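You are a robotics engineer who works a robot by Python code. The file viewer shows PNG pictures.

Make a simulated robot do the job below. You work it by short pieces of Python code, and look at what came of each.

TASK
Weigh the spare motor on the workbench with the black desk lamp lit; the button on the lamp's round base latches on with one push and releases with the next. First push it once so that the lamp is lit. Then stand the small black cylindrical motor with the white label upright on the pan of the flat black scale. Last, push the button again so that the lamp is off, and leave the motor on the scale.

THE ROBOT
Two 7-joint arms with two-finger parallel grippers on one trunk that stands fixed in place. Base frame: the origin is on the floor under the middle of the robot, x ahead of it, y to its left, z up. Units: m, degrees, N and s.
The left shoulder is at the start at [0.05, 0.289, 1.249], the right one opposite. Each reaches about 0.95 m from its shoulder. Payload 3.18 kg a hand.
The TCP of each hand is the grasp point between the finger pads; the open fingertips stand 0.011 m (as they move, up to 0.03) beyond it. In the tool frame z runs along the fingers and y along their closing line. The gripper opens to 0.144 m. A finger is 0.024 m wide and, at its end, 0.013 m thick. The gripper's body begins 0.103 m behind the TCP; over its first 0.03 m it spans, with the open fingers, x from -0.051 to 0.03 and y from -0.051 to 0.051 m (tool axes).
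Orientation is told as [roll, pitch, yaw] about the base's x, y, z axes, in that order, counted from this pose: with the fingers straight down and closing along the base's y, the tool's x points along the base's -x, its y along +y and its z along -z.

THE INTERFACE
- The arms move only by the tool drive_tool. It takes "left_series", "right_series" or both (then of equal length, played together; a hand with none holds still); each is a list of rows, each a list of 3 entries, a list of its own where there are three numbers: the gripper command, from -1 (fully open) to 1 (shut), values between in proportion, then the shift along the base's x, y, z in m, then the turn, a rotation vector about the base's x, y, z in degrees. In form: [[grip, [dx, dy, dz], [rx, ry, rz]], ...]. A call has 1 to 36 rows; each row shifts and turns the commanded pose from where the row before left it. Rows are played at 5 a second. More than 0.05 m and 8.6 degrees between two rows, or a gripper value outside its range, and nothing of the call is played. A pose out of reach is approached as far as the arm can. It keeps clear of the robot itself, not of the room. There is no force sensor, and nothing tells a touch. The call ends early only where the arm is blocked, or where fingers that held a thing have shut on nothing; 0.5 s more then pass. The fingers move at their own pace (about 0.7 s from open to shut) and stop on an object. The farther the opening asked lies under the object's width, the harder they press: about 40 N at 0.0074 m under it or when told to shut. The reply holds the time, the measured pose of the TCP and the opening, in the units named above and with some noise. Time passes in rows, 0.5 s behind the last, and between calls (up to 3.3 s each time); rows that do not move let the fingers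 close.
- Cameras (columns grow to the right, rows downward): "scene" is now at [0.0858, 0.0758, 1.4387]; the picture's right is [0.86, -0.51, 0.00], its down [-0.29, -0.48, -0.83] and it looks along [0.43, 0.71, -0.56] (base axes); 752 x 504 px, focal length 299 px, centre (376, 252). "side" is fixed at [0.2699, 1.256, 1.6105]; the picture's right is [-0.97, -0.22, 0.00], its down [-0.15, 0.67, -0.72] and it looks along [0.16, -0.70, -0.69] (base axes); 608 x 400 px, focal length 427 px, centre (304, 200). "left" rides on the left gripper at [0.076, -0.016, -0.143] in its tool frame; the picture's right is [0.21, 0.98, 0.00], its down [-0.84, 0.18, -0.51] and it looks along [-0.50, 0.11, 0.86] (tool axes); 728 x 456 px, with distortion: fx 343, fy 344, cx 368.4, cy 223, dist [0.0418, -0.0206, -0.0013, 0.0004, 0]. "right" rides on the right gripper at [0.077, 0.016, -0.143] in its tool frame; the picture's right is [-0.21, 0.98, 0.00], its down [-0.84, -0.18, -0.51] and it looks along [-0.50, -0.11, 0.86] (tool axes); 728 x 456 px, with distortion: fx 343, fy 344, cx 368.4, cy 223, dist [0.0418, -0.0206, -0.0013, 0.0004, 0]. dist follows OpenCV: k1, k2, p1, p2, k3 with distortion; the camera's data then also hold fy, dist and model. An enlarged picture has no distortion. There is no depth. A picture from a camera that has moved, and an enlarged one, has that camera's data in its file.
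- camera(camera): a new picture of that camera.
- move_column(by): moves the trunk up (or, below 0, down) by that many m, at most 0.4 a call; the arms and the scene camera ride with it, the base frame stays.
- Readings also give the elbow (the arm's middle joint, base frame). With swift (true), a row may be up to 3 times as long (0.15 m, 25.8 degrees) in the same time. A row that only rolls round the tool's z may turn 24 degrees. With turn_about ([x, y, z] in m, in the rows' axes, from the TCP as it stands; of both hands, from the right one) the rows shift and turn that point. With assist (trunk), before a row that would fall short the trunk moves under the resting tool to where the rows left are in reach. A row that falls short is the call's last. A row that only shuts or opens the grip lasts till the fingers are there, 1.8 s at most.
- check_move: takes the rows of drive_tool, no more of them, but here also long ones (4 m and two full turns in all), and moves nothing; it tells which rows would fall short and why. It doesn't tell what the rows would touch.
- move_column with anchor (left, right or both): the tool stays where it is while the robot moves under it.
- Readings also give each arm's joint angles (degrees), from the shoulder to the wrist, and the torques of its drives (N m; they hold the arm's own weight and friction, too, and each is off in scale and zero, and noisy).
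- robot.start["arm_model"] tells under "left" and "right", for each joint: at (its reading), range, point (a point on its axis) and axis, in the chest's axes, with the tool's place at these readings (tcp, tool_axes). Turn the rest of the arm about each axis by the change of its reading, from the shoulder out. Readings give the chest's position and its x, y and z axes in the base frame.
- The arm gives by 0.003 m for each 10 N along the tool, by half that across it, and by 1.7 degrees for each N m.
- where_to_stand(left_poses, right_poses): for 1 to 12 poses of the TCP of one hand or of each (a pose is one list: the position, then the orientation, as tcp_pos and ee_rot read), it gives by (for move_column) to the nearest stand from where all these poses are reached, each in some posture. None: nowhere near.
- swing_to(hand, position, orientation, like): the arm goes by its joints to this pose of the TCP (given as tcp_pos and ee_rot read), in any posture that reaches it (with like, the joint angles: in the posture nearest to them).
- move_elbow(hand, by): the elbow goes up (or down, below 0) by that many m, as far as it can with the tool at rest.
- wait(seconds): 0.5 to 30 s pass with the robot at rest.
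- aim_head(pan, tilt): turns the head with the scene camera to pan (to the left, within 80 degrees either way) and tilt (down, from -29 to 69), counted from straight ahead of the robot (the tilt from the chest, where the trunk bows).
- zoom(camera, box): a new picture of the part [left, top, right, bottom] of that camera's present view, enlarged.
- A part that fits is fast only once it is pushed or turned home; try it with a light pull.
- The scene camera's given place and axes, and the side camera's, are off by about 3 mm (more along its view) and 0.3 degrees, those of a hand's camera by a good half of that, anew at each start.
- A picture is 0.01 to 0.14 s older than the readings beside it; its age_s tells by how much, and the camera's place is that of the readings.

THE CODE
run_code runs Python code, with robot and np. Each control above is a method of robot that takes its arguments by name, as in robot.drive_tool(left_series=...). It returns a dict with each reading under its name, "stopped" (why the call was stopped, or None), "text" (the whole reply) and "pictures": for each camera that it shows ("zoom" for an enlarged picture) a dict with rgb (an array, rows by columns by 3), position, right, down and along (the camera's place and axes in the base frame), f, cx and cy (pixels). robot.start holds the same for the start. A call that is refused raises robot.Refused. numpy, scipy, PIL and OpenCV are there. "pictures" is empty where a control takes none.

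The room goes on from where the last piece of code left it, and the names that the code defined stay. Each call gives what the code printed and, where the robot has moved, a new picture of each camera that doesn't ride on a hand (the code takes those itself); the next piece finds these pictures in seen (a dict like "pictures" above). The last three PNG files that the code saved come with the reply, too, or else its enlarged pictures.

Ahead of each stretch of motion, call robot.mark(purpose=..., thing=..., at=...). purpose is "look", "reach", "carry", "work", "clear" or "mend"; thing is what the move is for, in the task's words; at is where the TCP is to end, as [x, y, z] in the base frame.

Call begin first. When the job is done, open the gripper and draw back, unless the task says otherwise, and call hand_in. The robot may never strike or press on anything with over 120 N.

Request:
begin()

```text
The code runs in /workdir/runs/start0.
t: 0.0
left_tcp_pos: [0.1855, 0.695, 1.2258]
left_ee_rot: [0.0, 0.0, 0.0]
left_opening: 0.1443
left_joint angles: [114.7, 15.5, 65.7, 103.0, 19.0, 124.5, 10.3]
left_joint torques: [17.16, -8.28, -11.1, -3.73, -0.06, 0.06, 0.13]
left_elbow: [0.3558, 0.4116, 1.407]
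right_tcp_pos: [0.4176, 0.0282, 1.1969]
right_ee_rot: [0.0, 0.1, -0.1]
right_opening: 0.1439
right_joint angles: [128.3, 6.3, -101.3, 93.5, -82.7, 99.6, -129.7]
right_joint torques: [16.36, 6.36, 8.93, -5.05, 0.03, 0.21, -0.32]
right_elbow: [0.343, -0.2977, 1.469]
trunk travel left (down, up): [-0.328, 0.042]
chest position: [0.0302, 0.0006, 1.2481]
chest axes: [[1.0, -0.0004, -0.0008], [0.0004, 1.0, 0.0], [0.0008, 0.0, 1.0]]
head pan, tilt: [59.0, 34.2]
at 0 s; pictures: scene, side
```

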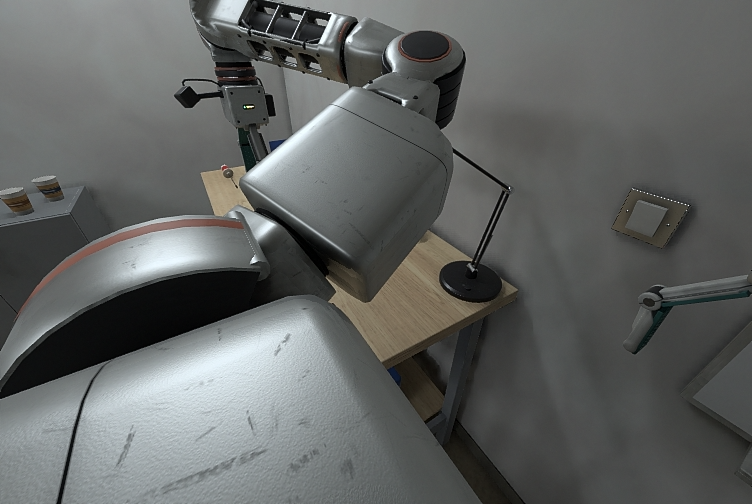

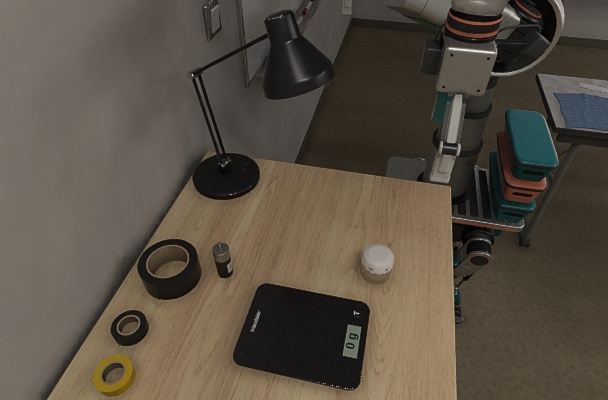

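```python
from PIL import Image
import json
print(robot.start.keys())
print(robot.start['arm_model'])
for k,v in robot.start['pictures'].items():
    print(k,{a:b for a,b in v.items() if a!='rgb'})
L0=robot.camera(camera='left')['pictures']['left']
print({a:b for a,b in L0.items() if a!='rgb'})
Image.fromarray(L0['rgb']).save('left0.png')
z1=robot.zoom(camera='side',box=[180,135,280,210])['pictures']['zoom']
print({a:b for a,b in z1.items() if a!='rgb'})
Image.fromarray(z1['rgb']).save('z1.png')
z2=robot.zoom(camera='scene',box=[420,240,520,315])['pictures']['zoom']
Image.fromarray(z2['rgb']).save('z2.png')
```

```text
dict_keys(['stopped', 'text', 't', 'left_tcp_pos', 'left_ee_rot', 'left_opening', 'left_joint angles', 'left_joint torques', 'left_elbow', 'right_tcp_pos', 'right_ee_rot', 'right_opening', 'right_joint angles', 'right_joint torques', 'right_elbow', 'trunk travel left (down, up)', 'chest position', 'chest axes', 'head pan, tilt', 'pictures', 'arm_model'])
{'left': {'at': [114.75, 15.54, 65.66, 102.98, 19.02, 124.52, 10.3], 'range': [[-66.0, 170.0], [-23.0, 147.0], [-147.0, 147.0], [2.0, 144.0], [-164.0, 164.0], [-164.0, 164.0], [-172.0, 172.0]], 'point': [[0.02, 0.2156, 0.0], [0.02, 0.2886, 0.0], [0.1156, 0.3178, 0.044], [0.3262, 0.4136, 0.1553], [0.2877, 0.5134, 0.1883], [0.155, 0.6951, 0.2282], [0.155, 0.6951, 0.1732]], 'axis': [[0.0, -1.0, 0.0], [-0.4186, 0.0, 0.9082], [-0.875, -0.2679, -0.4033], [-0.2811, -0.397, 0.8737], [0.5806, -0.7953, -0.1746], [-0.1554, -0.8521, 0.4998], [-0.0008, -0.0003, 1.0]], 'slides': [False, False, False, False, False, False, False], 'tcp': [0.1552, 0.6952, -0.0228], 'tool_axes': [[-1.0, 0.0002, -0.0008], [0.0002, 1.0, 0.0003], [0.0008, 0.0003, -1.0]]}, 'right': {'at': [128.32, 6.29, -101.28, 93.55, -82.69, 99.62, -129.69],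 'range': [[-66.0, 170.0], [-23.0, 147.0], [-147.0, 147.0], [2.0, 144.0], [-164.0, 164.0], [-164.0, 164.0], [-172.0, 172.0]], 'point': [[0.02, -0.2156, 0.0], [0.02, -0.2886, 0.0], [0.1052, -0.3005, 0.0673], [0.3103, -0.2979, 0.2216], [0.3519, -0.1941, 0.2273], [0.3877, 0.0297, 0.1988], [0.3877, 0.0297, 0.1438]], 'axis': [[0.0, -1.0, 0.0], [0.6201, 0.0, -0.7845], [0.7798, -0.1095, 0.6164], [-0.5913, 0.1944, 0.7827], [0.1569, 0.9797, -0.1248], [-0.6661, 0.5535, -0.5], [-0.0002, 0.0002, -1.0]], 'slides': [False, False, False, False, False, False, False], 'tcp': [0.3877, 0.0297, -0.0522], 'tool_axes': [[-1.0, 0.0006, 0.0002], [0.0006, 1.0, 0.0002], [-0.0002, 0.0002, -1.0]]}}
scene {'position': array([0.0858, 0.0758, 1.4387]), 'right': array([ 0.8572, -0.5149,  0.    ]), 'down': array([-0.2892, -0.4814, -0.8274]), 'along': array([ 0.4261,  0.7093, -0.5616]), 'f': 299.2, 'cx': 376.0, 'cy': 252.0, 'age_s': 0.096}
right {'position': array([0.3405, 0.0446, 1.3394]), 'right': array([2.105e-01, 9.776e-01, 1.000e-04]), 'down': array([ 0.8433, -0.1816,  0.506 ]), 'along': array([ 0.4946, -0.1064, -0.8625]), 'f': 343.0, 'cx': 368.4, 'cy': 223.0, 'fy': 344.0, 'dist': array([ 0.0418, -0.0206, -0.0013,  0.0004,  0.    ]), 'model': 'radial', 'age_s': 0.089}
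left {'position': array([0.1095, 0.6779, 1.3677]), 'right': array([-2.085e-01,  9.780e-01,  7.000e-04]), 'down': array([0.8426, 0.1793, 0.5078]), 'along': array([ 0.4965,  0.1065, -0.8615]), 'f': 343.0, 'cx': 368.4, 'cy': 223.0, 'fy': 344.0, 'dist': array([ 0.0418, -0.0206, -0.0013,  0.0004,  0.    ]), 'model': 'radial', 'age_s': 0.08}
side {'position': array([0.2699, 1.256 , 1.6105]), 'right': array([-0.9746, -0.2241,  0.    ]), 'down': array([-0.155 ,  0.6741, -0.7222]), 'along': array([ 0.1619, -0.7039, -0.6916]), 'f': 426.7, 'cx': 304.0, 'cy': 200.0, 'age_s': 0.105}
{'position': array([0.1095, 0.6779, 1.3677]), 'right': array([-2.085e-01,  9.780e-01,  7.000e-04]), 'down': array([0.8426, 0.1793, 0.5078]), 'along': array([ 0.4965,  0.1065, -0.8615]), 'f': 343.0, 'cx': 368.4, 'cy': 223.0, 'fy': 344.0, 'dist': array([ 0.0418, -0.0206, -0.0013,  0.0004,  0.    ]), 'model': 'radial', 'age_s': 0.08}
{'position': array([0.2699, 1.256 , 1.6105]), 'right': array([-0.9746, -0.2241,  0.    ]), 'down': array([-0.155 ,  0.6741, -0.7222]), 'along': array([ 0.1619, -0.7039, -0.6916]), 'f': 2275.8, 'cx': 698.7, 'cy': 346.7, 'age_s': 0.105}
at 0 s; pictures: left0.png, z1.png, z2.png
```

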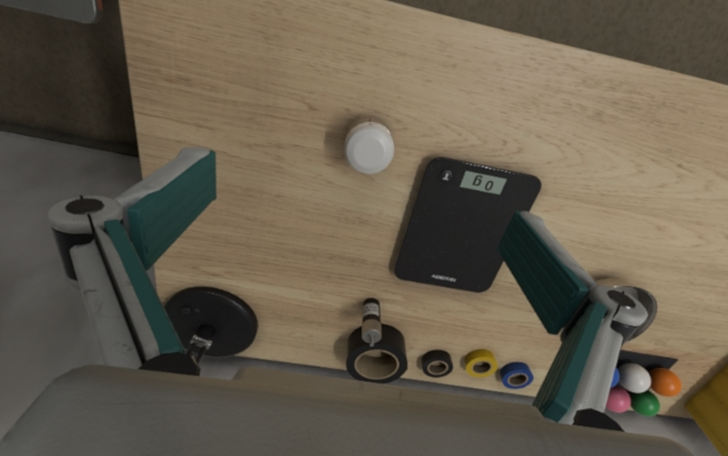

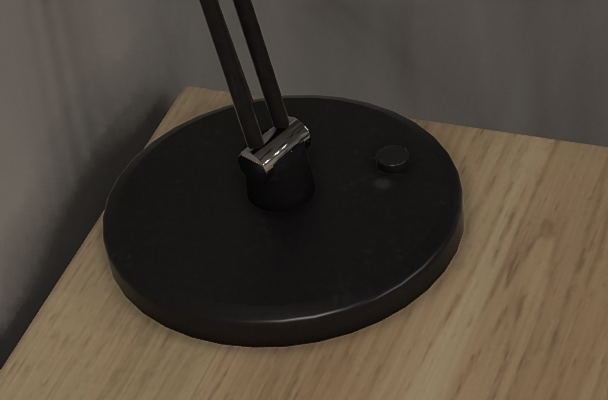

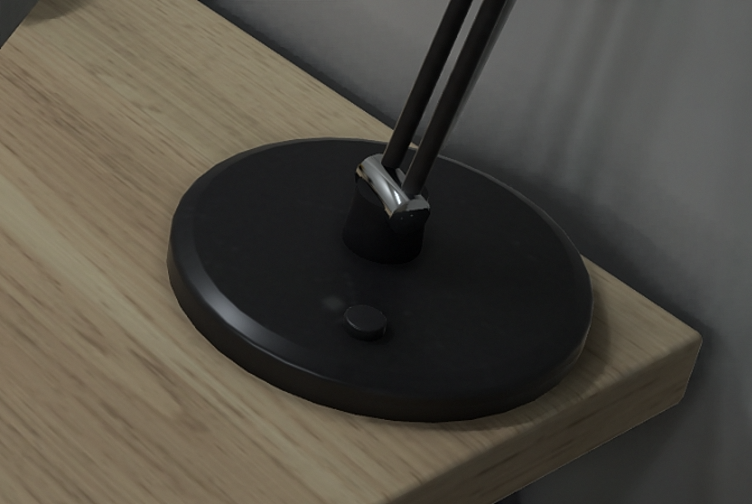

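```python
import cv2
np.set_printoptions(precision=4,suppress=True)
def ray(p,u,v):
    if 'dist' in p and p['dist'] is not None:
        K=np.array([[p['f'],0,p['cx']],[0,p.get('fy',p['f']),p['cy']],[0,0,1.]])
        x,y=cv2.undistortPoints(np.array([[[u,v]]],float),K,np.array(p['dist']))[0,0]
    else:
        x=(u-p['cx'])/p['f'];y=(v-p['cy'])/p.get('fy',p['f'])
    d=x*np.array(p['right'])+y*np.array(p['down'])+np.array(p['along'])
    return np.array(p['position']),d/np.linalg.norm(d)
def tri(*obs):
    A=np.zeros((3,3));b=np.zeros(3);rs=[ray(*o) for o in obs]
    for o,d in rs:
        M=np.eye(3)-np.outer(d,d);A+=M;b+=M@o
    X=np.linalg.solve(A,b)
    return X,np.array([np.linalg.norm(np.cross(X-o,d)) for o,d in rs])
def onz(p,u,v,z):
    o,d=ray(p,u,v);return o+d*(z-o[2])/d[2]
def proj(p,X):
    X=np.array(X)-p['position']
    c=np.stack([X@p['right'],X@p['down'],X@p['along']],-1)
    if 'dist' in p and p['dist'] is not None:
        K=np.array([[p['f'],0,p['cx']],[0,p.get('fy',p['f']),p['cy']],[0,0,1.]])
        return cv2.projectPoints(c.reshape(-1,3),np.zeros(3),np.zeros(3),K,np.array(p['dist']))[0].squeeze()
    return np.stack([p['cx']+p['f']*c[...,0]/c[...,2],p['cy']+p.get('fy',p['f'])*c[...,1]/c[...,2]],-1)
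def zoom(cam,box,name=None,gamma=1):
    z=robot.zoom(camera=cam,box=box)['pictures']['zoom']
    if name: Image.fromarray((255*(z['rgb']/255.)**gamma).astype(np.uint8)).save(name)
    return z
S0=robot.start['pictures']['side'];C0=robot.start['pictures']['scene']
print('button',tri((z1,393,155),(z2,366,319)))
print('corner',tri((z1,186,87),(z2,702,334)))
z3=zoom('side',[185,230,275,290],'z3.png')
z4=zoom('left',[320,285,430,355],'z4.png')
z5=zoom('left',[150,280,270,360],'z5.png')
```

```text
button (array([0.6014, 0.4615, 0.9232]), array([0.0017, 0.0017]))
corner (array([0.7352, 0.4034, 0.8983]), array([0.0012, 0.0012]))
at 0 s; pictures: z3.png, z4.png, z5.png
```

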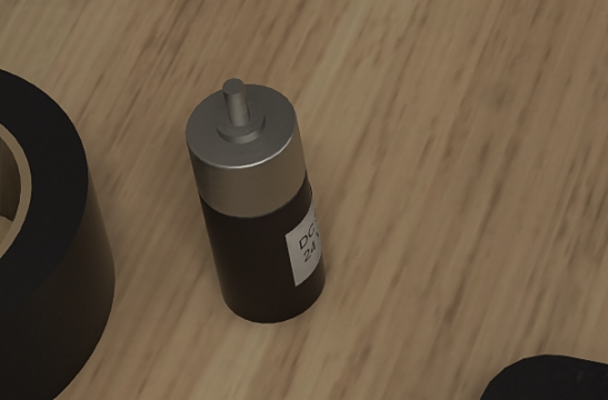

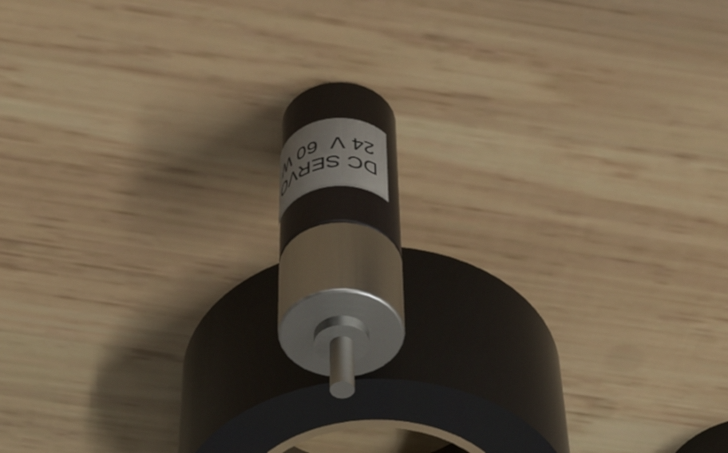

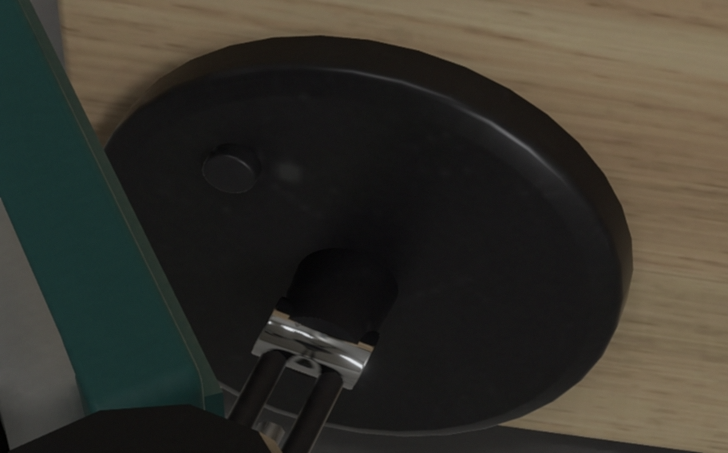

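```python
print('button',tri((z1,393,155),(z2,366,319),(z5,229,173)))
print('button',tri((z1,393,155),(z5,229,173)))
print('button',tri((z2,366,319),(z5,229,173)))
print('shaft tip',tri((z3,233,86),(z4,342,390)))
print('motor top',tri((z3,241.5,125),(z4,341.5,333)))
z6=zoom('side',[170,0,350,120],'z6.png',0.7)
z7=zoom('side',[215,275,395,395],'z7.png',0.7)
z8=zoom('left',[350,145,590,300],'z8.png',0.7)
```

```text
button (array([0.6016, 0.4608, 0.9243]), array([0.0012, 0.0026, 0.0021]))
button (array([0.6036, 0.4595, 0.9239]), array([0.0009, 0.0009]))
button (array([0.5994, 0.4604, 0.9258]), array([0.0021, 0.0021]))
shaft tip (array([0.5453, 0.7767, 0.9922]), array([0.0006, 0.0006]))
motor top (array([0.5452, 0.7766, 0.9747]), array([0.0005, 0.0005]))
at 0 s; pictures: z6.png, z7.png, z8.png
```

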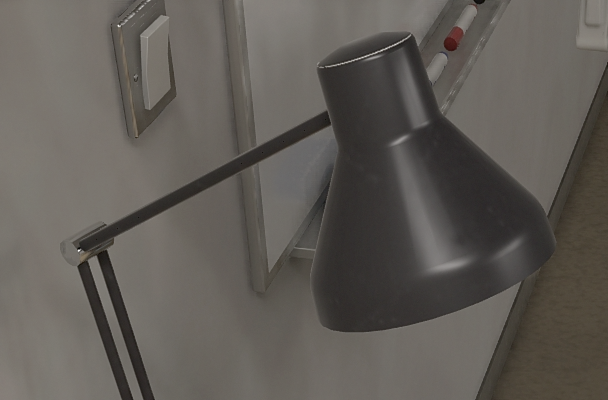

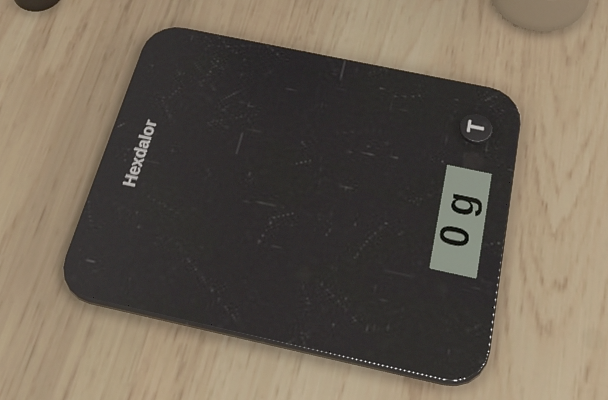

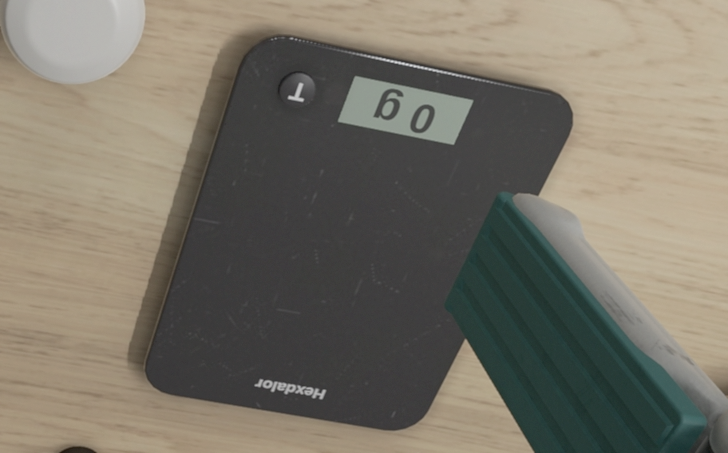

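```python
R0=robot.camera(camera='right')['pictures']['right']
Image.fromarray(R0['rgb']).save('right0.png')
z9=zoom('scene',[380,100,620,320],'z9.png',0.7)
z10=zoom('side',[370,0,608,200],'z10.png',0.7)
```

```text
at 0 s; pictures: right0.png, z9.png, z10.png
```

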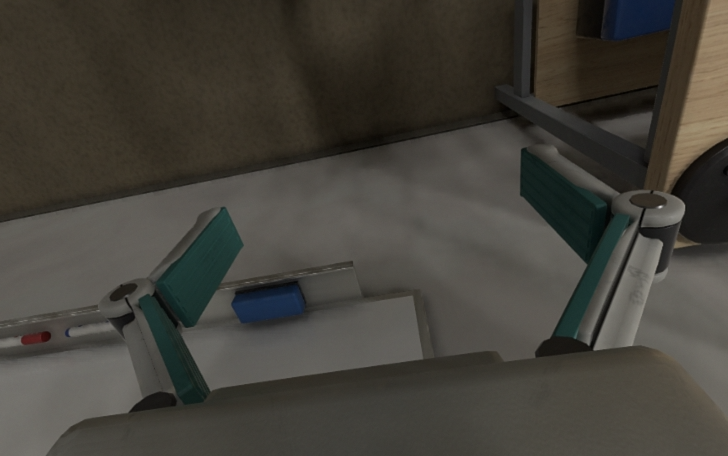

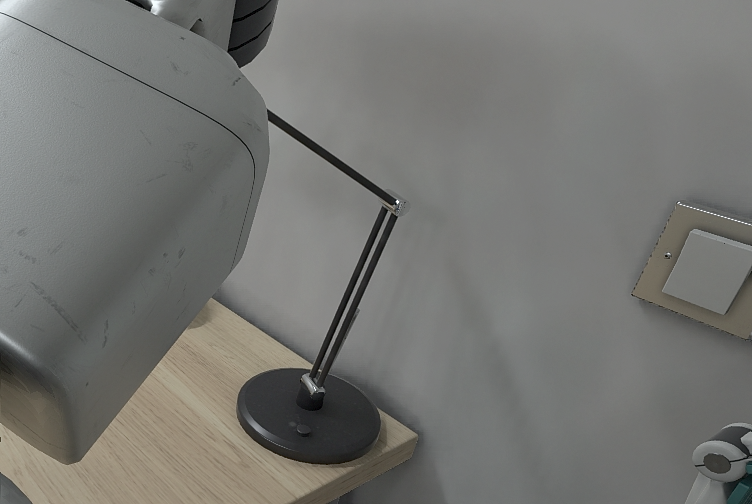

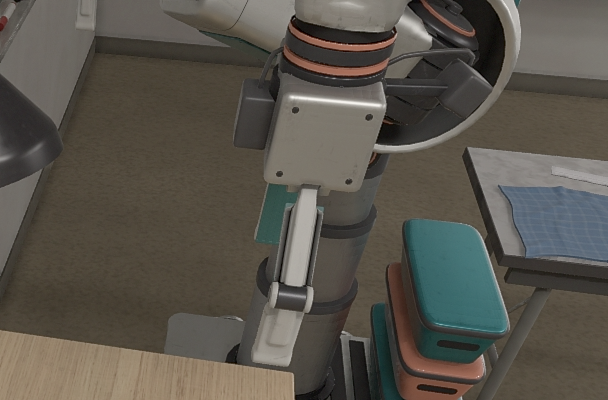

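```python
for a,b in [((447,165),(338,122)),((492,173),(355,76)),((477,278),(473,99)),((429,268),(455,145)),((476,127),(297,91))]:
    print('disp',tri((z7,*a),(z8,*b)))
print('logo',tri((z7,140,153),(z8,290,389)))
el=tri((z6,86,242),(z9,394,205));print('lamp elbow',el)
lb=tri((z1,275,147),(z2,392,185),(z5,314,350));print('lamp hinge',lb)
# plane of upper arm from each view
def plane(p,a,b):
    o,d1=ray(p,*a);_,d2=ray(p,*b);n=np.cross(d1,d2);return o,n/np.linalg.norm(n)
o1,n1=plane(z6,(86,243),(329,119));o2,n2=plane(z9,(394,202),(268,114))
d=np.cross(n1,n2);d/=np.linalg.norm(d);print('dir',d)
o,dd=ray(z6,329,119);t=(o2-o)@n2/(dd@n2);print('arm end',o+t*dd)
for uv in [(215,151),(451,186),(457,399),(49,399)]:
    print('table',onz(S0,*uv,0.898))
print('motor bottom',onz(z3,273,284,0.898),onz(z4,339,122,0.898))
print('jar',tri((S0,377,257),(L0,369,149)))
print('tape',tri((S0,168,262),(L0,376,367)))
```

```text
disp (array([0.2827, 0.8489, 0.9179]), array([0.0002, 0.0002]))
disp (array([0.2583, 0.8485, 0.9183]), array([0., 0.]))
disp (array([0.258 , 0.9085, 0.9177]), array([0.0001, 0.0001]))
disp (array([0.2825, 0.9092, 0.9187]), array([0.0002, 0.0002]))
disp (array([0.2706, 0.8235, 0.9199]), array([0.0002, 0.0002]))
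logo (array([0.4465, 0.8789, 0.9179]), array([0.0004, 0.0004]))
lamp elbow (array([0.6878, 0.48  , 1.1716]), array([0.0034, 0.0034]))
lamp hinge (array([0.6449, 0.4957, 0.9495]), array([0.0013, 0.0022, 0.0025]))
dir [ 0.6975 -0.4898 -0.523 ]
arm end [0.5331 0.4411 1.2536]
table [0.7182 0.3961 0.898 ]
table [0.0899 0.3991 0.898 ]
table [0.0899 0.9305 0.898 ]
table [0.7355 1.0789 0.898 ]
motor bottom [0.5456 0.7767 0.898 ] [0.5475 0.7768 0.898 ]
jar (array([0.2473, 0.7077, 0.9471]), array([0.0012, 0.0012]))
tape (array([0.6468, 0.8092, 0.9494]), array([0.0035, 0.0035]))
at 0 s; pictures: none, as the robot has not moved
```

```python
for p,a,b in [(z1,(252,165),(302,130)),(z2,(368,164),(405,206)),(z5,(266,329),(364,361))]:
    A=onz(p,*a,0.952);B=onz(p,*b,0.952);d=B-A;print(A,B,np.degrees(np.arctan2(d[1],d[0])))
for ang in (145,150,155,160):
    h=np.array([np.cos(np.radians(ang)),np.sin(np.radians(ang)),0]);n=np.array([-h[1],h[0],0]);P=np.array([0.6449,0.4957,0.95])
    def onp(p,u,v):
        o,d=ray(p,u,v);return o+d*((P-o)@n)/(d@n)
    print(ang,'elbow',onp(z6,86,242),onp(z9,394,205),'armend',onp(z6,329,119),'top',onp(z6,366,50),'rimL',onp(z6,313,305),'rimR',onp(z6,556,240))
```

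```text
[0.6496 0.5146 0.952 ] [0.6363 0.4852 0.952 ] -114.42544635006703
[0.6412 0.5083 0.952 ] [0.6333 0.4806 0.952 ] -105.97606123358062
[0.6384 0.4803 0.952 ] [0.6468 0.5094 0.952 ] 73.78161266006457
145 elbow [0.7025 0.4553 1.161 ] [0.6761 0.4739 1.1732] armend [0.4776 0.6128 1.3289] top [0.4527 0.6303 1.3695] rimL [0.4975 0.5989 1.2195] rimR [0.3519 0.7009 1.3248]
150 elbow [0.697  0.4656 1.1667] [0.6791 0.4759 1.1719] armend [0.4858 0.5876 1.3178] top [0.461  0.6019 1.3586] rimL [0.5053 0.5763 1.206 ] rimR [0.3577 0.6615 1.3045]
155 elbow [0.6928 0.4734 1.1711] [0.6824 0.4782 1.1704] armend [0.4925 0.5668 1.3087] top [0.4679 0.5782 1.3495] rimL [0.5117 0.5578 1.195 ] rimR [0.3627 0.6273 1.2869]
160 elbow [0.6895 0.4795 1.1745] [0.6862 0.4807 1.1687] armend [0.4982 0.5491 1.3009] top [0.4738 0.558  1.3417] rimL [0.5171 0.5422 1.1858] rimR [0.3672 0.5968 1.2712]
at 0 s; pictures: none, as the robot has not moved
```

```python
from scipy.spatial.transform import Rotation as Rot
AM=robot.start['arm_model']
R_down=np.array([[-1,0,0],[0,1,0],[0,0,-1.]]).T
def rpy2R(r): return Rot.from_euler('xyz',r,degrees=True).as_matrix()@R_down
def R2rpy(R): return Rot.from_matrix(R@R_down.T).as_euler('xyz',degrees=True)
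B=np.array([0.602,0.4605,0.9245])
for tilt in (30,45,60,70):
    o=[0,-tilt,52]
    p=B-0.025*rpy2R(o)[:,2]
    try: print(tilt,robot.where_to_stand(right_poses=[list(p)+o])['text'])
    except robot.Refused as e: print('ref',e)
r=robot.check_move(left_series=[[1,[0.1,-0.1,-0.15],[0,-30,0]],[1,[0.3,-0.15,-0.1],[0,-10,0]]])
print(r)
print(robot.where_to_stand(left_poses=[[0.59,0.45,0.95,0,-35,40],[0.545,0.777,0.95,0,-50,0],[0.37,0.879,0.97,0,-50,0]]))
```

```text
30 by: None
45 by: None
60 by: None
70 by: None
{'stopped': None, 'text': "left hand would fall short: row 2 (row 2: the arm would meet the robot's body; short by 0.069 m and 2.0 degrees; another posture of the arm reaches the last pose; with assist the robot looks for a place from which the rows are in reach)", 'left hand would fall short': "row 2 (row 2: the arm would meet the robot's body; short by 0.069 m and 2.0 degrees; another posture of the arm reaches the last pose; with assist the robot looks for a place from which the rows are in reach)", 'pictures': {}}
{'stopped': None, 'text': 'by: -0.1', 'by': -0.1, 'pictures': {}}
at 0 s; pictures: scene, side
```

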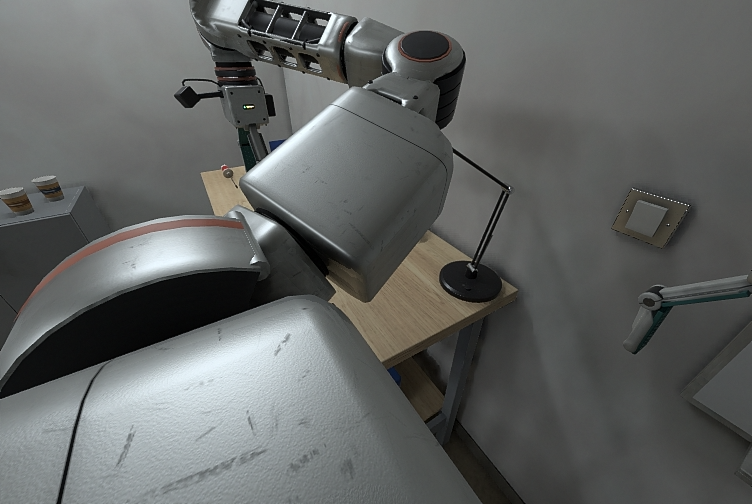

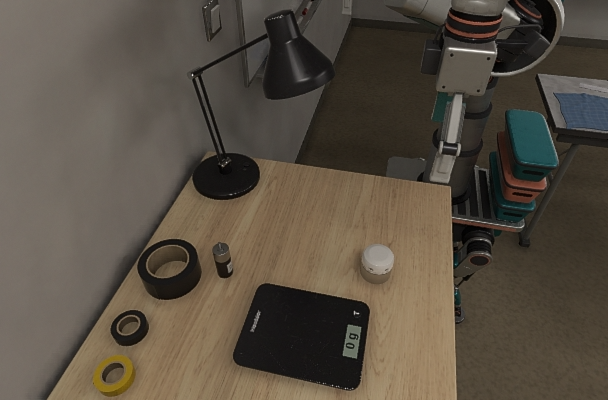

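```python
from scipy.optimize import least_squares
M=AM['left'];Q0=np.array(M['at']);RNG=np.array(M['range']);PT=np.array(M['point']);AX=np.array(M['axis']);AX/=np.linalg.norm(AX,axis=1)[:,None]
CH0=np.array(robot.start['chest position']);CR0=np.array(robot.start['chest axes']).T
def rot(a,t):
    K=np.array([[0,-a[2],a[1]],[a[2],0,-a[0]],[-a[1],a[0],0]]);return np.eye(3)+np.sin(t)*K+(1-np.cos(t))*K@K
TA=np.array(M['tool_axes']).T
def fk(q,ch=CH0,cr=CR0):
    R=cr.copy();t=np.array(ch,float);pts=[];axs=[]
    for i in range(7):
        pts.append(R@PT[i]+t);axs.append(R@AX[i])
        Ri=rot(AX[i],np.radians(q[i]-Q0[i]));t=t+R@(PT[i]-Ri@PT[i]);R=R@Ri
    return R@np.array(M['tcp'])+t,R@TA,np.array(pts),np.array(axs)
def jac(q,ch=CH0):
    p,R,P,A=fk(q,ch);return np.vstack([np.cross(A,p-P).T,A.T]),p,R,P,A
def ik(q,pt,Rt,ch=CH0,n=30):
    q=np.array(q,float)
    for k in range(n):
        J,p,R,P,A=jac(q,ch);e=np.r_[pt-p,Rot.from_matrix(Rt@R.T).as_rotvec()]
        if np.linalg.norm(e)<1e-5:break
        dq=J.T@np.linalg.solve(J@J.T+1e-5*np.eye(6),e);dq*=min(1,0.3/np.abs(dq).max())
        q=np.clip(q+np.degrees(dq),RNG[:,0],RNG[:,1])
    return q,np.linalg.norm(e)
def seg(a,b,r,n): return np.c_[np.linspace(a,b,n),np.linspace(*(r if np.ndim(r) else (r,r)),n)]
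def spheres(q,ch=CH0,op=0.0):
    p,R,P,A=fk(q,ch);T=lambda v:p+R@np.array(v)
    d={'upper':seg(P[2],P[3],0.08,5),'fore':seg(P[4],P[5],0.055,6),'wrist':seg(P[5],T([0,0,-0.13]),(0.06,0.058),4),'cam':seg(T([0.08,-0.016,-0.15]),T([0.095,-0.02,-0.17]),0.028,2),
       'f1':seg(T([0,0.04,-0.09]),T([0,op/2+0.008,0.012]),(0.025,0.014),4),'f2':seg(T([0,-0.04,-0.09]),T([0,-op/2-0.008,0.012]),(0.025,0.014),4)}
    return d
def d_caps(X,a,b,r):
    a=np.array(a);b=np.array(b);t=np.clip((X-a)@(b-a)/((b-a)@(b-a)),0,1);return np.linalg.norm(X-a-t[:,None]*(b-a),axis=1)-r
def d_box(X,lo,hi):
    c=(np.array(lo)+hi)/2;h=(np.array(hi)-lo)/2;d=np.abs(X-c)-h;return np.linalg.norm(np.maximum(d,0),axis=1)+np.minimum(d.max(1),0)
def d_cyl(X,a,b,r):
    a=np.array(a);b=np.array(b);L=np.linalg.norm(b-a);u=(b-a)/L;s=(X-a)@u;rr=np.linalg.norm(X-a-s[:,None]*u,axis=1)
    d=np.c_[rr-r,np.abs(s-L/2)-L/2];return np.linalg.norm(np.maximum(d,0),axis=1)+np.minimum(d.max(1),0)
SH=dict(top=np.array([0.475,0.555,1.341]),rim=np.array([0.44,0.567,1.222]),r=0.085)
def d_shade(X):
    a,b,r=SH['rim'],SH['top'],SH['r']
    return np.min([d_cyl(X,a,a+(b-a)*f,rr) for f,rr in ((0.2,r),(0.4,r*0.85),(0.6,r*0.62),(1,0.035))],axis=0)
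OBS={'shade':d_shade,'larm1':lambda X:d_caps(X,[0.645,0.496,0.93],[0.688,0.48,1.172],0.018),'larm2':lambda X:d_caps(X,[0.688,0.48,1.172],[0.498,0.549,1.30],0.01),
 'bench':lambda X:d_box(X,[0.09,0.398,0.5],[0.74,1.7,0.898]),'wall':lambda X:0.745-X[:,0],'jar':lambda X:d_cyl(X,[0.247,0.708,0.898],[0.247,0.708,0.95],0.036),
 'tape':lambda X:d_cyl(X,[0.647,0.809,0.898],[0.647,0.809,0.95],0.06),'scale':lambda X:d_box(X,[0.245,0.80,0.898],[0.465,0.96,0.92]),
 'rhand':lambda X:d_caps(X,[0.418,0.03,1.22],[0.418,0.03,1.45],0.1)}
def clear(q,ch=CH0,op=0.0,top=4,extra={}):
    out=[]
    for k,s in spheres(q,ch,op).items():
        for o,f in {**OBS,**extra}.items():
            if k in('f1','f2') and o in('bench','scale'):continue
            out.append((round(float((f(s[:,:3])-s[:,3]).min()),3),k,o))
    return sorted(out)[:top]
def swivel(q,ch=CH0):
    _,_,P,_=fk(q,ch);u=P[5]-P[1];u/=np.linalg.norm(u);dn=np.array([0,0,-1.]);dn-=u*(dn@u);dn/=np.linalg.norm(dn);out=np.cross(u,dn);e=P[3]-P[1]
    return np.degrees(np.arctan2(e@out,e@dn))
def iksw(pt,Rt,sw,ch=CH0,seeds=None):
    sols=[]
    def f(q):
        p,R,P,A=fk(q,ch);return np.r_[(p-pt)*3,Rot.from_matrix(Rt@R.T).as_rotvec(),np.radians((swivel(q,ch)-sw+180)%360-180)*0.3]
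    for s in seeds or ([20,50,-20,80,60,60,0],[20,50,-20,80,-60,-60,0],[20,50,-20,80,-100,60,90],[20,50,-20,80,100,-60,-90]):
        r=least_squares(f,np.clip(s,RNG[:,0]+1,RNG[:,1]-1),bounds=(RNG[:,0],RNG[:,1]),max_nfev=60)
        if r.cost<1e-6 and not any(np.abs(r.x-x).max()<2 for x in sols):sols.append(r.x)
    return sols
print(fk(Q0)[0],swivel(Q0),clear(Q0,op=.144))
def show(name,p,o,sws,dz=0,op=0):
    ch=CH0+[0,0,dz];print(name,o,dz)
    for sw in sws:
        ss=iksw(np.array(p),rpy2R(o),sw,ch)
        if ss: print('  ',sw,[s.round(0).astype(int).tolist() for s in ss],fk(ss[0],ch)[2][3].round(2),clear(ss[0],ch,op,3))
for o in ([0,-40,0],[0,-35,40]):
    show('button',B-0.035*rpy2R(o)[:,2],o,(0,30,60,90,130,170))
for o in ([0,-50,0],[0,-55,25]):
    show('motor',[0.545,0.777,0.95],o,(0,30,60,90,130,170),op=0.07)
```

```text
[0.1857 0.6957 1.2252] -98.08522502589327 [(0.08, 'upper', 'shade'), (0.1, 'fore', 'shade'), (0.131, 'upper', 'larm2'), (0.163, 'f2', 'shade')]
button [0, -40, 0] 0
   0 [[19, 8, 24, 117, 59, -124, 26]] [0.19 0.35 0.92] [(-0.033, 'upper', 'bench'), (0.016, 'wrist', 'shade'), (0.021, 'fore', 'shade')]
   30 [[11, 32, 9, 117, 67, -108, 42]] [0.14 0.49 0.95] [(-0.024, 'upper', 'bench'), (0.016, 'wrist', 'shade'), (0.021, 'fore', 'shade')]
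   60 [[11, 57, -8, 117, 68, -86, 53]] [0.12 0.59 1.05] [(0.016, 'wrist', 'shade'), (0.021, 'fore', 'shade'), (0.033, 'f1', 'larm1')]
   90 [[47, 78, -60, 117, 65, -63, 66]] [0.14 0.64 1.19] [(0.016, 'wrist', 'shade'), (0.021, 'fore', 'shade'), (0.033, 'f1', 'larm1')]
   130 [[-44, 121, 11, 117, 45, -33, 97]] [0.2  0.6  1.37] [(-0.029, 'fore', 'shade'), (0.016, 'wrist', 'shade'), (0.033, 'f1', 'larm1')]
button [0, -35, 40] 0
   0 [[25, 4, 8, 113, 32, -135, 71]] [0.23 0.32 0.93] [(0.008, 'upper', 'bench'), (0.038, 'f2', 'larm1'), (0.039, 'f1', 'larm1')]
   30 [[25, 28, -10, 113, 60, -140, 102]] [0.22 0.45 0.97] [(-0.011, 'upper', 'bench'), (0.038, 'f2', 'larm1'), (0.039, 'f1', 'larm1')]
   60 [[37, 50, -36, 113, 163, 126, -151], [37, 50, -36, 113, 73, -126, 118]] [0.22 0.56 1.07] [(0.038, 'f2', 'larm1'), (0.039, 'f1', 'larm1'), (0.056, 'fore', 'shade')]
   90 [[75, 62, -86, 113, 77, -104, 127]] [0.24 0.6  1.2 ] [(0.004, 'fore', 'shade'), (0.038, 'f2', 'larm1'), (0.039, 'f1', 'larm1')]
   130 [[-57, 135, 29, 113, 78, -69, 135]] [0.29 0.54 1.37] [(-0.014, 'fore', 'shade'), (0.038, 'f2', 'larm1'), (0.039, 'f1', 'larm1')]
motor [0, -50, 0] 0
   0 [[24, 33, 51, 76, 73, -103, -17]] [0.19 0.51 0.99] [(0.012, 'upper', 'bench'), (0.019, 'f1', 'tape'), (0.033, 'fore', 'jar')]
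   30 [[8, 46, 37, 76, 86, -84, -13], [8, 46, 37, 76, -143, 84, 118]] [0.11 0.56 1.02] [(0.019, 'f1', 'tape'), (0.037, 'upper', 'bench'), (0.04, 'fore', 'jar')]
   60 [[-7, 61, 25, 76, 98, -62, -14], [-7, 61, 25, 76, -115, 62, 133]] [0.06 0.62 1.08] [(0.019, 'f1', 'tape'), (0.045, 'f2', 'tape'), (0.048, 'cam', 'scale')]
   90 [[-26, 78, 19, 76, 116, -39, -23], [-26, 78, 19, 76, -84, 39, 137]] [0.05 0.65 1.18] [(0.019, 'f1', 'tape'), (0.045, 'f2', 'tape'), (0.048, 'cam', 'scale')]
   130 [[-21, 101, -19, 76, -3, 20, 94]] [0.1  0.65 1.3 ] [(0.019, 'f1', 'tape'), (0.045, 'f2', 'tape'), (0.048, 'cam', 'scale')]
   170 [[-46, 123, -28, 76, 65, 40, 43]] [0.2  0.6  1.36] [(0.019, 'f1', 'tape'), (0.045, 'f2', 'tape'), (0.048, 'cam', 'scale')]
motor [0, -55, 25] 0
   0 [[19, 23, 49, 93, 48, -85, 0]] [0.17 0.45 0.94] [(-0.034, 'upper', 'bench'), (0.021, 'fore', 'bench'), (0.026, 'f2', 'tape')]
   30 [[3, 38, 35, 93, 54, -71, 17]] [0.09 0.53 0.97] [(-0.004, 'upper', 'bench'), (0.026, 'f2', 'tape'), (0.038, 'f1', 'tape')]
   60 [[-13, 56, 25, 93, 56, -54, 33]] [0.04 0.6  1.06] [(0.026, 'f2', 'tape'), (0.038, 'f1', 'tape'), (0.044, 'cam', 'bench')]
   90 [[-33, 76, 22, 93, 50, -36, 55]] [0.03 0.64 1.17] [(0.026, 'f2', 'tape'), (0.038, 'f1', 'tape'), (0.044, 'cam', 'bench')]
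   130 [[-19, 103, -22, 93, 8, -21, 120]] [0.1  0.65 1.31] [(0.026, 'f2', 'tape'), (0.038, 'f1', 'tape'), (0.044, 'cam', 'bench')]
   170 [[-45, 129, -27, 93, 132, 34, 0]] [0.22 0.58 1.38] [(0.026, 'f2', 'tape'), (0.027, 'fore', 'shade'), (0.038, 'f1', 'tape')]
at 0 s; pictures: none, as the robot has not moved
```

```python
def ony(p,u,v,y):
    o,d=ray(p,u,v);return o+d*(y-o[1])/d[1]
p0,Rr,_,_=fk(Q0)
for uv in [(492,82),(456,59),(470,115),(440,100),(470,50)]: print('cam',Rr.T@(ony(z10,*uv,0.678)-p0))
for uv in [(243,82),(235,143),(262,60),(283,88),(386,95),(266,180),(362,190),(285,40),(396,50)]: print('body',Rr.T@(ony(z10,*uv,0.71)-p0))
def overlay(p,q,name,ch=CH0,op=.144,g=0.7):
    im=np.ascontiguousarray((255*(p['rgb']/255.)**g).astype(np.uint8))
    for k,s in spheres(q,ch,op).items():
        for x in s:
            dd=(x[:3]-p['position'])@p['along']
            if dd>0.1: cv2.circle(im,tuple(int(a) for a in proj(p,x[:3])),int(p['f']*x[3]/dd),(0,255,0),1)
    a,b=SH['rim'],SH['top'];u=(b-a)/np.linalg.norm(b-a);e1=np.cross(u,[0,1,0]);e1/=np.linalg.norm(e1);e2=np.cross(u,e1);t=np.linspace(0,6.283,40)[:,None]
    for f,r in((0,SH['r']),(0.2,SH['r']),(0.6,SH['r']*.62),(1,0.035)):
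        cv2.polylines(im,[proj(p,a+(b-a)*f+r*(np.cos(t)*e1+np.sin(t)*e2)).astype(np.int32)],True,(255,0,0),1)
    Image.fromarray(im).save(name)
overlay(C0,Q0,'o1.png');overlay(z6,Q0,'o2.png');overlay(z10,Q0,'o3.png')
for P_ in [[0.58,0.445,0.95,0,-45,35],[0.545,0.777,0.95,0,-48,15],[0.365,0.879,0.97,0,-48,25]]:
    print(robot.where_to_stand(left_poses=[P_])['text'])
```

```text
cam [ 0.0982 -0.0177 -0.1601]
cam [ 0.0728 -0.0177 -0.1722]
cam [ 0.0932 -0.0178 -0.138 ]
cam [ 0.0723 -0.0177 -0.1458]
cam [ 0.0788 -0.0177 -0.1783]
body [-0.0532  0.0143 -0.1589]
body [-0.0505  0.0143 -0.1181]
body [-0.0446  0.0143 -0.1735]
body [-0.0285  0.0143 -0.1575]
body [ 0.0324  0.0143 -0.1591]
body [-0.0255  0.0143 -0.0941]
body [ 0.0365  0.0143 -0.0945]
body [-0.0338  0.0143 -0.1866]
body [ 0.03    0.0143 -0.1862]
by: 0.0
by: 0.0
by: 0.0
at 0 s; pictures: scene, side, o1.png, o2.png, o3.png
```

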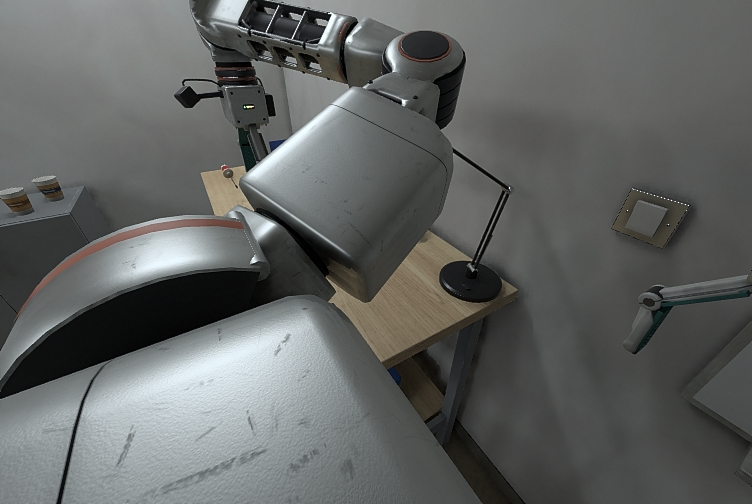

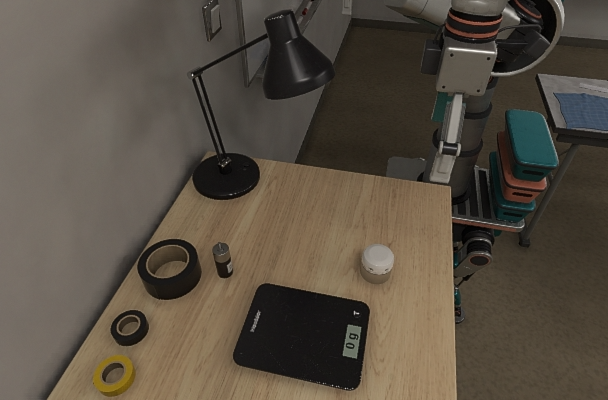

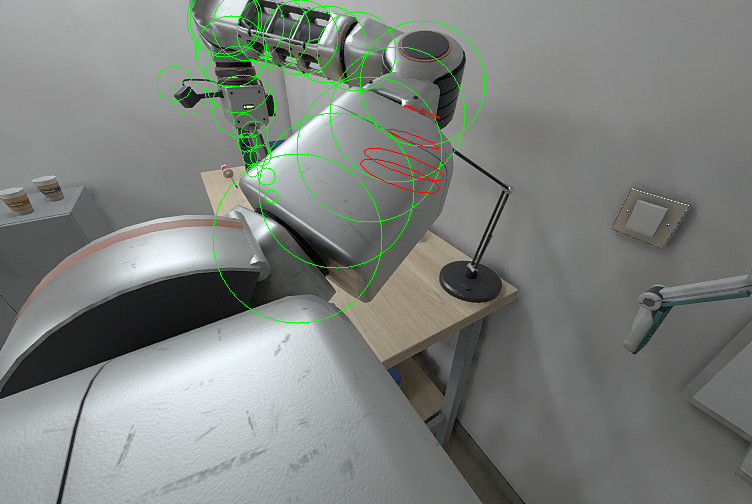

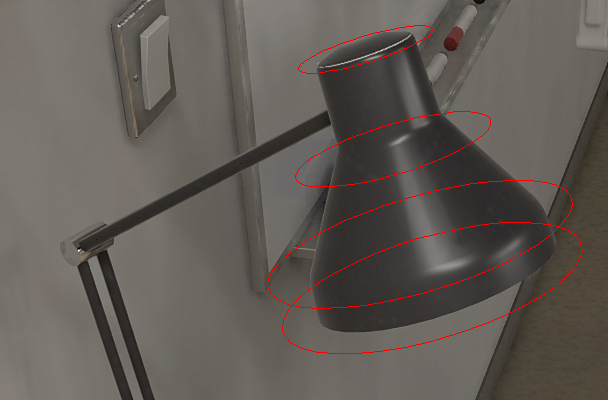

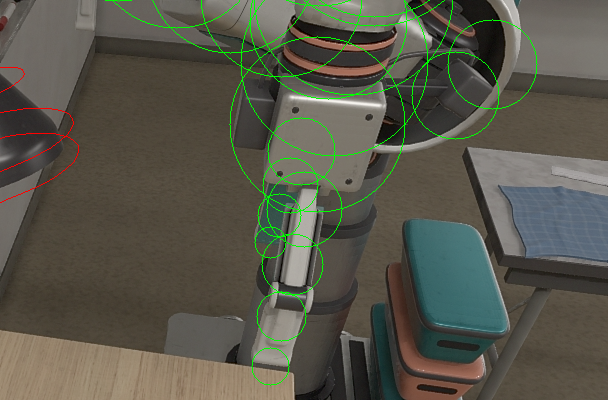

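```python
import time
from scipy.optimize import minimize
def spheres(q,ch=CH0,op=0.0):
    p,R,P,A=fk(q,ch);T=lambda v:p+R@np.array(v)
    up=seg(P[2],P[3],0.08,5);up[:,3]=[0.095,0.095,0.09,0.07,0.075]
    return {'upper':up,'fore':seg(P[4],P[5],0.052,6),'wrist':seg(P[5],T([0,0,-0.13]),(0.06,0.058),4),'cam':seg(T([0.08,-0.016,-0.15]),T([0.083,-0.017,-0.16]),0.027,2),
       'f1':seg(T([0,0.04,-0.09]),T([0,op/2+0.008,0.012]),(0.025,0.014),4),'f2':seg(T([0,-0.04,-0.09]),T([0,-op/2-0.008,0.012]),(0.025,0.014),4)}
KK=[np.array([[0,-a[2],a[1]],[a[2],0,-a[0]],[-a[1],a[0],0]]) for a in AX]
def fkv(Q,ch=CH0):
    n=len(Q);R=np.tile(CR0,(n,1,1));t=np.tile(ch,(n,1));P=[]
    for i in range(7):
        P.append(R@PT[i]+t);th=np.radians(Q[:,i]-Q0[i])[:,None,None]
        Ri=np.eye(3)+np.sin(th)*KK[i]+(1-np.cos(th))*(KK[i]@KK[i]);t=t+np.einsum('nij,nj->ni',R,PT[i]-Ri@PT[i]);R=R@Ri
    return R@np.array(M['tcp'])+t,R@TA,np.stack(P,1)
def clearv(Q,op=.144,ch=CH0):
    p,R,P=fkv(Q,ch)
    loc=np.vstack([seg([0,0,-.25],[0,0,-.13],(.06,.058),4),seg([0.08,-0.016,-0.15],[0.083,-0.017,-0.16],0.027,2),seg([0,.04,-.09],[0,op/2+.008,.012],(.025,.014),3),seg([0,-.04,-.09],[0,-op/2-.008,.012],(.025,.014),3)])
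    X=[P[:,2,None]+(P[:,3]-P[:,2])[:,None]*np.linspace(0,1,5)[None,:,None],P[:,4,None]+(P[:,5]-P[:,4])[:,None]*np.linspace(0,1,6)[None,:,None],p[:,None]+np.einsum('nij,kj->nki',R,loc[:,:3])]
    X=np.concatenate(X,1);r=np.r_[[0.095,0.095,0.09,0.07,0.075],[.052]*6,loc[:,3]]
    D=np.min([f(X.reshape(-1,3)).reshape(len(Q),-1)-r for f in OBS.values()],0)
    hd=(d_caps(X[:,5:].reshape(-1,3),[0.03,0,1.0],[0.04,0.02,1.45],0.17).reshape(len(Q),-1)-r[5:]).min(1)
    return np.minimum(D.min(1),hd),p,R,P
def swinfo(qa,qb,n=25,op=.144):
    c,p,R,P=clearv(np.linspace(qa,qb,n),op)
    return c,d_caps(p,p[0],p[-1],0),min(p[0,2],p[-1,2])-p[:,2],np.linalg.norm(np.diff(p,axis=0),axis=1).sum(),p
OB=[0,-45,35];RB=rpy2R(OB)
PRE=B-0.03*RB[:,2]+[-0.02,-0.015,0.06]
QB=iksw(PRE,RB,55,seeds=[[30,45,-25,113,70,-110,100]])[0];print(QB,clear(QB))
def solve(x0):
    def cost(q):
        return swinfo(Q0,q)[3]+swinfo(q,QB,op=.05)[3]+0.002*(np.linalg.norm(q-Q0)+np.linalg.norm(q-QB))
    def con(q):
        c,dev,sink,L,p=swinfo(Q0,q);c2=swinfo(q,QB,op=.05)[0]
        return np.r_[c-0.04,0.17-dev,0.03-sink,c2-0.03]*10
    bd=[(a+8,b-8) for a,b in RNG];bd[5]=(-140,-35)
    r=minimize(lambda x:cost(x*50),x0/50,constraints={'type':'ineq','fun':lambda x:con(x*50)},bounds=np.array(bd)/50,method='SLSQP',options={'maxiter':40})
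    return r.x*50,r.fun,con(r.x*50).min()/10
rng=np.random.default_rng(0);t0=time.time()
while time.time()-t0<35:
    x0=np.array([0,70,30,90,60,-50,20])+rng.normal(size=7)*[30,25,35,25,40,10,30]
    q,f,c=solve(x0);p,R,P,_=fk(q);print(q.round(0),round(f,2),round(c,3),p.round(2),R2rpy(R).round(0),round(swivel(q)))
```

```text
[  30.7708   48.2236  -28.4405  125.505    67.237  -134.051   117.433 ] [(0.068, 'f2', 'larm1'), (0.069, 'f1', 'larm1'), (0.071, 'upper', 'bench'), (0.078, 'fore', 'shade')]
[  4.  67.  52.  93.  39. -46.  59.] 2.48 -0.187 [0.44 0.92 1.44] [-118.  -58.  158.] 32
[ 28.  52. -14.  74.  62. -73.  13.] 2.87 -0.383 [0.66 0.68 0.89] [ 19. -33. -11.] 55
[-37.  52.  11.  82.  76. -40.  16.] 3.06 -0.257 [0.3  0.69 0.63] [ -8. -22.  28.] 95
[ 31.  25.  87. 136.  89. -87.  -4.] 2.29 -0.103 [0.24 0.73 1.39] [-175.  -56. -153.] -30
[ -14.   54.   95.   50.  151. -125.  164.] 2.44 -0.088 [0.24 0.88 1.13] [105.  75. -87.] 10
[ 11.  54.  25. 110. 120. -63. 143.] 2.43 -0.249 [0.58 0.46 1.26] [-86.  67.  58.] 39
[ 40.  90.  39.  82. 118. -35.  74.] 2.86 -0.219 [0.27 0.72 1.79] [-141.   -4.   91.] 13
[ 40.  79. -12.  90.  52. -35.  -9.] 2.78 -0.349 [0.67 0.73 1.37] [ 93. -40. -77.] 64
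[  15.   91.  -19.   64.   29.  -37. -164.] 3.52 -0.332 [0.5  1.03 1.18] [-78.  19. 151.] 94
[-18.  69.  34. 136. 156. -46. -62.] 2.93 -0.249 [0.4  0.25 1.27] [  92.  -66. -160.] 65
[  2.  87.  65.  75. 133. -63.   0.] 2.86 -0.253 [0.42 0.75 1.62] [-152.  -68.  140.] 27
[ 28.  71. 100.  95.  35. -54. -13.] 2.83 -0.115 [-0.15  0.96  1.55] [-148.  -51. -118.] -40
[-38.  86.  50. 122.  30. -35.  11.] 2.77 -0.277 [0.62 0.51 1.31] [ 92. -23. -92.] 81
[ 47.  60.  -3. 128. 153. -35.   7.] 2.83 -0.28 [0.38 0.21 1.51] [-137.  -56.   52.] 44
[-38.  34.  71. 124.  60. -47.  82.] 2.18 -0.081 [0.35 0.79 1.16] [-82. -30. 117.] 48
[-38.  52.  52.  34.  75. -56.  23.] 3.16 -0.239 [-0.04  1.    0.72] [  4. -23.  83.] 75
[ -8.  50.  78.  71. 115. -44.  49.] 2.22 -0.08 [0.32 1.01 1.25] [-109.   15.  117.] 18
[ 162.  139.  139.   10.  156. -140. -164.] 5.16 -0.328 [-0.22  0.51  0.69] [ 68. -77. 168.] -27
[-41.  41. 139. 136.  16. -35.  33.] 3.0 -0.106 [-0.12  0.61  1.64] [-177.  -19.  -86.] 4
[ 44.  74.  66. 134.  67. -35. 130.] 2.89 -0.18 [-0.    0.45  1.73] [-178.  -14.   93.] -31
[ 10.  81.  45. 108.  40. -35. -32.] 2.78 -0.247 [0.46 0.67 1.65] [128.  -5. -78.] 42
[ -3.  50.  68.  83.  63. -58.   5.] 2.36 -0.124 [0.37 1.   1.17] [-34. -77.  76.] 20
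[ -0.  33.  41.  87.  13. -74.  35.] 2.67 -0.19 [0.38 0.91 0.89] [ 32. -49.  34.] 27
[ -9.  56.  23. 136.  67. -35.  -3.] 2.41 -0.239 [0.54 0.37 1.23] [  94.  -65. -118.] 55
[159.  84. -56. 136. -58. -35. 121.] 3.39 -0.057 [-0.17  0.28  1.68] [ 171.   54. -152.] -32
[ -5.  33.  66.  42.  50. -52. -11.] 2.91 -0.25 [0.2  0.91 0.61] [ -6. -30.  62.] 22
[ 18.  65.  15. 103.  42. -35.  30.] 2.49 -0.271 [0.64 0.66 1.36] [ 144.  -75. -132.] 49
[-14.  21. -16. 136.  55. -35.  70.] 2.61 -0.231 [0.46 0.1  1.01] [-88.  -3.  47.] 23
[ -27.   50.   59.  103.  106. -140.   77.] 2.75 -0.166 [0.26 0.77 0.94] [  0. -10.  49.] 48
[ 22.  90.  13.  94.   8. -55.  61.] 2.77 -0.275 [0.49 0.83 1.58] [147. -55. -91.] 64
[  4. 128.   2. 105.  52. -44.  50.] 3.12 -0.401 [0.63 0.63 1.46] [ 85. -39. -62.] 117
[-17.  48. 137.  88. -21. -56.  47.] 3.18 -0.106 [-0.44  0.9   1.22] [ -77.  -65. -135.] -19
[-15. 104.  65.  86.  41. -60.  -1.] 3.13 -0.283 [0.48 0.77 1.71] [116. -26. -58.] 57
[-57.  64. 112.  53.  24. -75.  60.] 2.85 -0.081 [-0.14  1.14  1.22] [ -1. -66. 119.] 37
[ 162.  139. -139.  136.  156. -140.  164.] 4.29 -0.579 [0.29 0.36 1.01] [-16.  38.  74.] 43
[ -0.  50. 129.  93.  -3. -52.  -2.] 2.96 -0.115 [-0.34  0.95  1.2 ] [-10. -86. 139.] -29
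[ 29.  29.  84. 136.  45. -49. -16.] 2.35 -0.073 [0.1  0.79 1.45] [-167.  -44. -119.] -26
[  1. 103. -15.  26. -33. -48. 115.] 3.69 -0.147 [0.2  1.15 1.53] [144. -34. -39.] 106
[-18.  65. -20.  69. 156. -40.  -3.] 3.26 -0.318 [0.4  0.61 0.67] [-44.   0.  57.] 111
[-38.  44.  60. 136.  32. -44.  64.] 2.24 -0.141 [0.43 0.67 1.24] [-113.  -78.  138.] 54
[ 14.  61.  22.  77. -57. -49. -12.] 2.75 -0.216 [0.46 0.95 1.37] [132.  23.   1.] 44
[-30.  54.  56.  61.   3. -44.  43.] 2.87 -0.126 [0.14 1.13 0.99] [ 64. -51.  20.] 58
[-29.  84.  20.  98.  10. -42.  60.] 2.74 -0.268 [0.61 0.78 1.12] [ 75. -48. -48.] 93
[  28.   98. -107.  136.   99.  -35.    0.] 3.98 -0.454 [0.01 0.33 0.8 ] [-40.   7. -23.] 160
[  2.  80.  21.  78. 109. -61.  51.] 2.64 -0.288 [0.6  0.76 1.18] [-54. -31.  69.] 66
[  37.   25.  105.  110. -139.  -35. -121.] 3.49 -0.11 [-0.17  0.78  1.22] [-130.   46. -136.] -44
[-41.  58.  66.  99.  49. -35.  38.] 2.44 -0.146 [0.43 0.91 1.21] [-40. -84.  76.] 59
[ -9.  77. -23. 106.  51. -46.  10.] 3.03 -0.35 [0.48 0.58 0.78] [ 28. -18. -48.] 101
[ 10.  43.  72.  47.  18. -48.  64.] 2.73 -0.15 [0.23 1.07 0.82] [-45. -26. 140.] 3
[  8.  64. -20.  85.  59. -35.  39.] 2.82 -0.342 [0.62 0.63 0.84] [-13. -48.  22.] 80
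[ 127.   75.   15.  102.   92.  -65. -101.] 3.39 -0.11 [-0.17  0.61  1.77] [-179.    3.  -54.] -70
[  7.  91.  65.  56. 140. -41.   9.] 2.93 -0.201 [0.32 0.9  1.71] [-140.  -24.  128.] 21
[  -0.   38.  121.   98.  156. -140.   35.] 2.4 -0.107 [0.11 0.77 1.22] [-123.  -66.  123.] -18
at 0 s; pictures: none, as the robot has not moved
```

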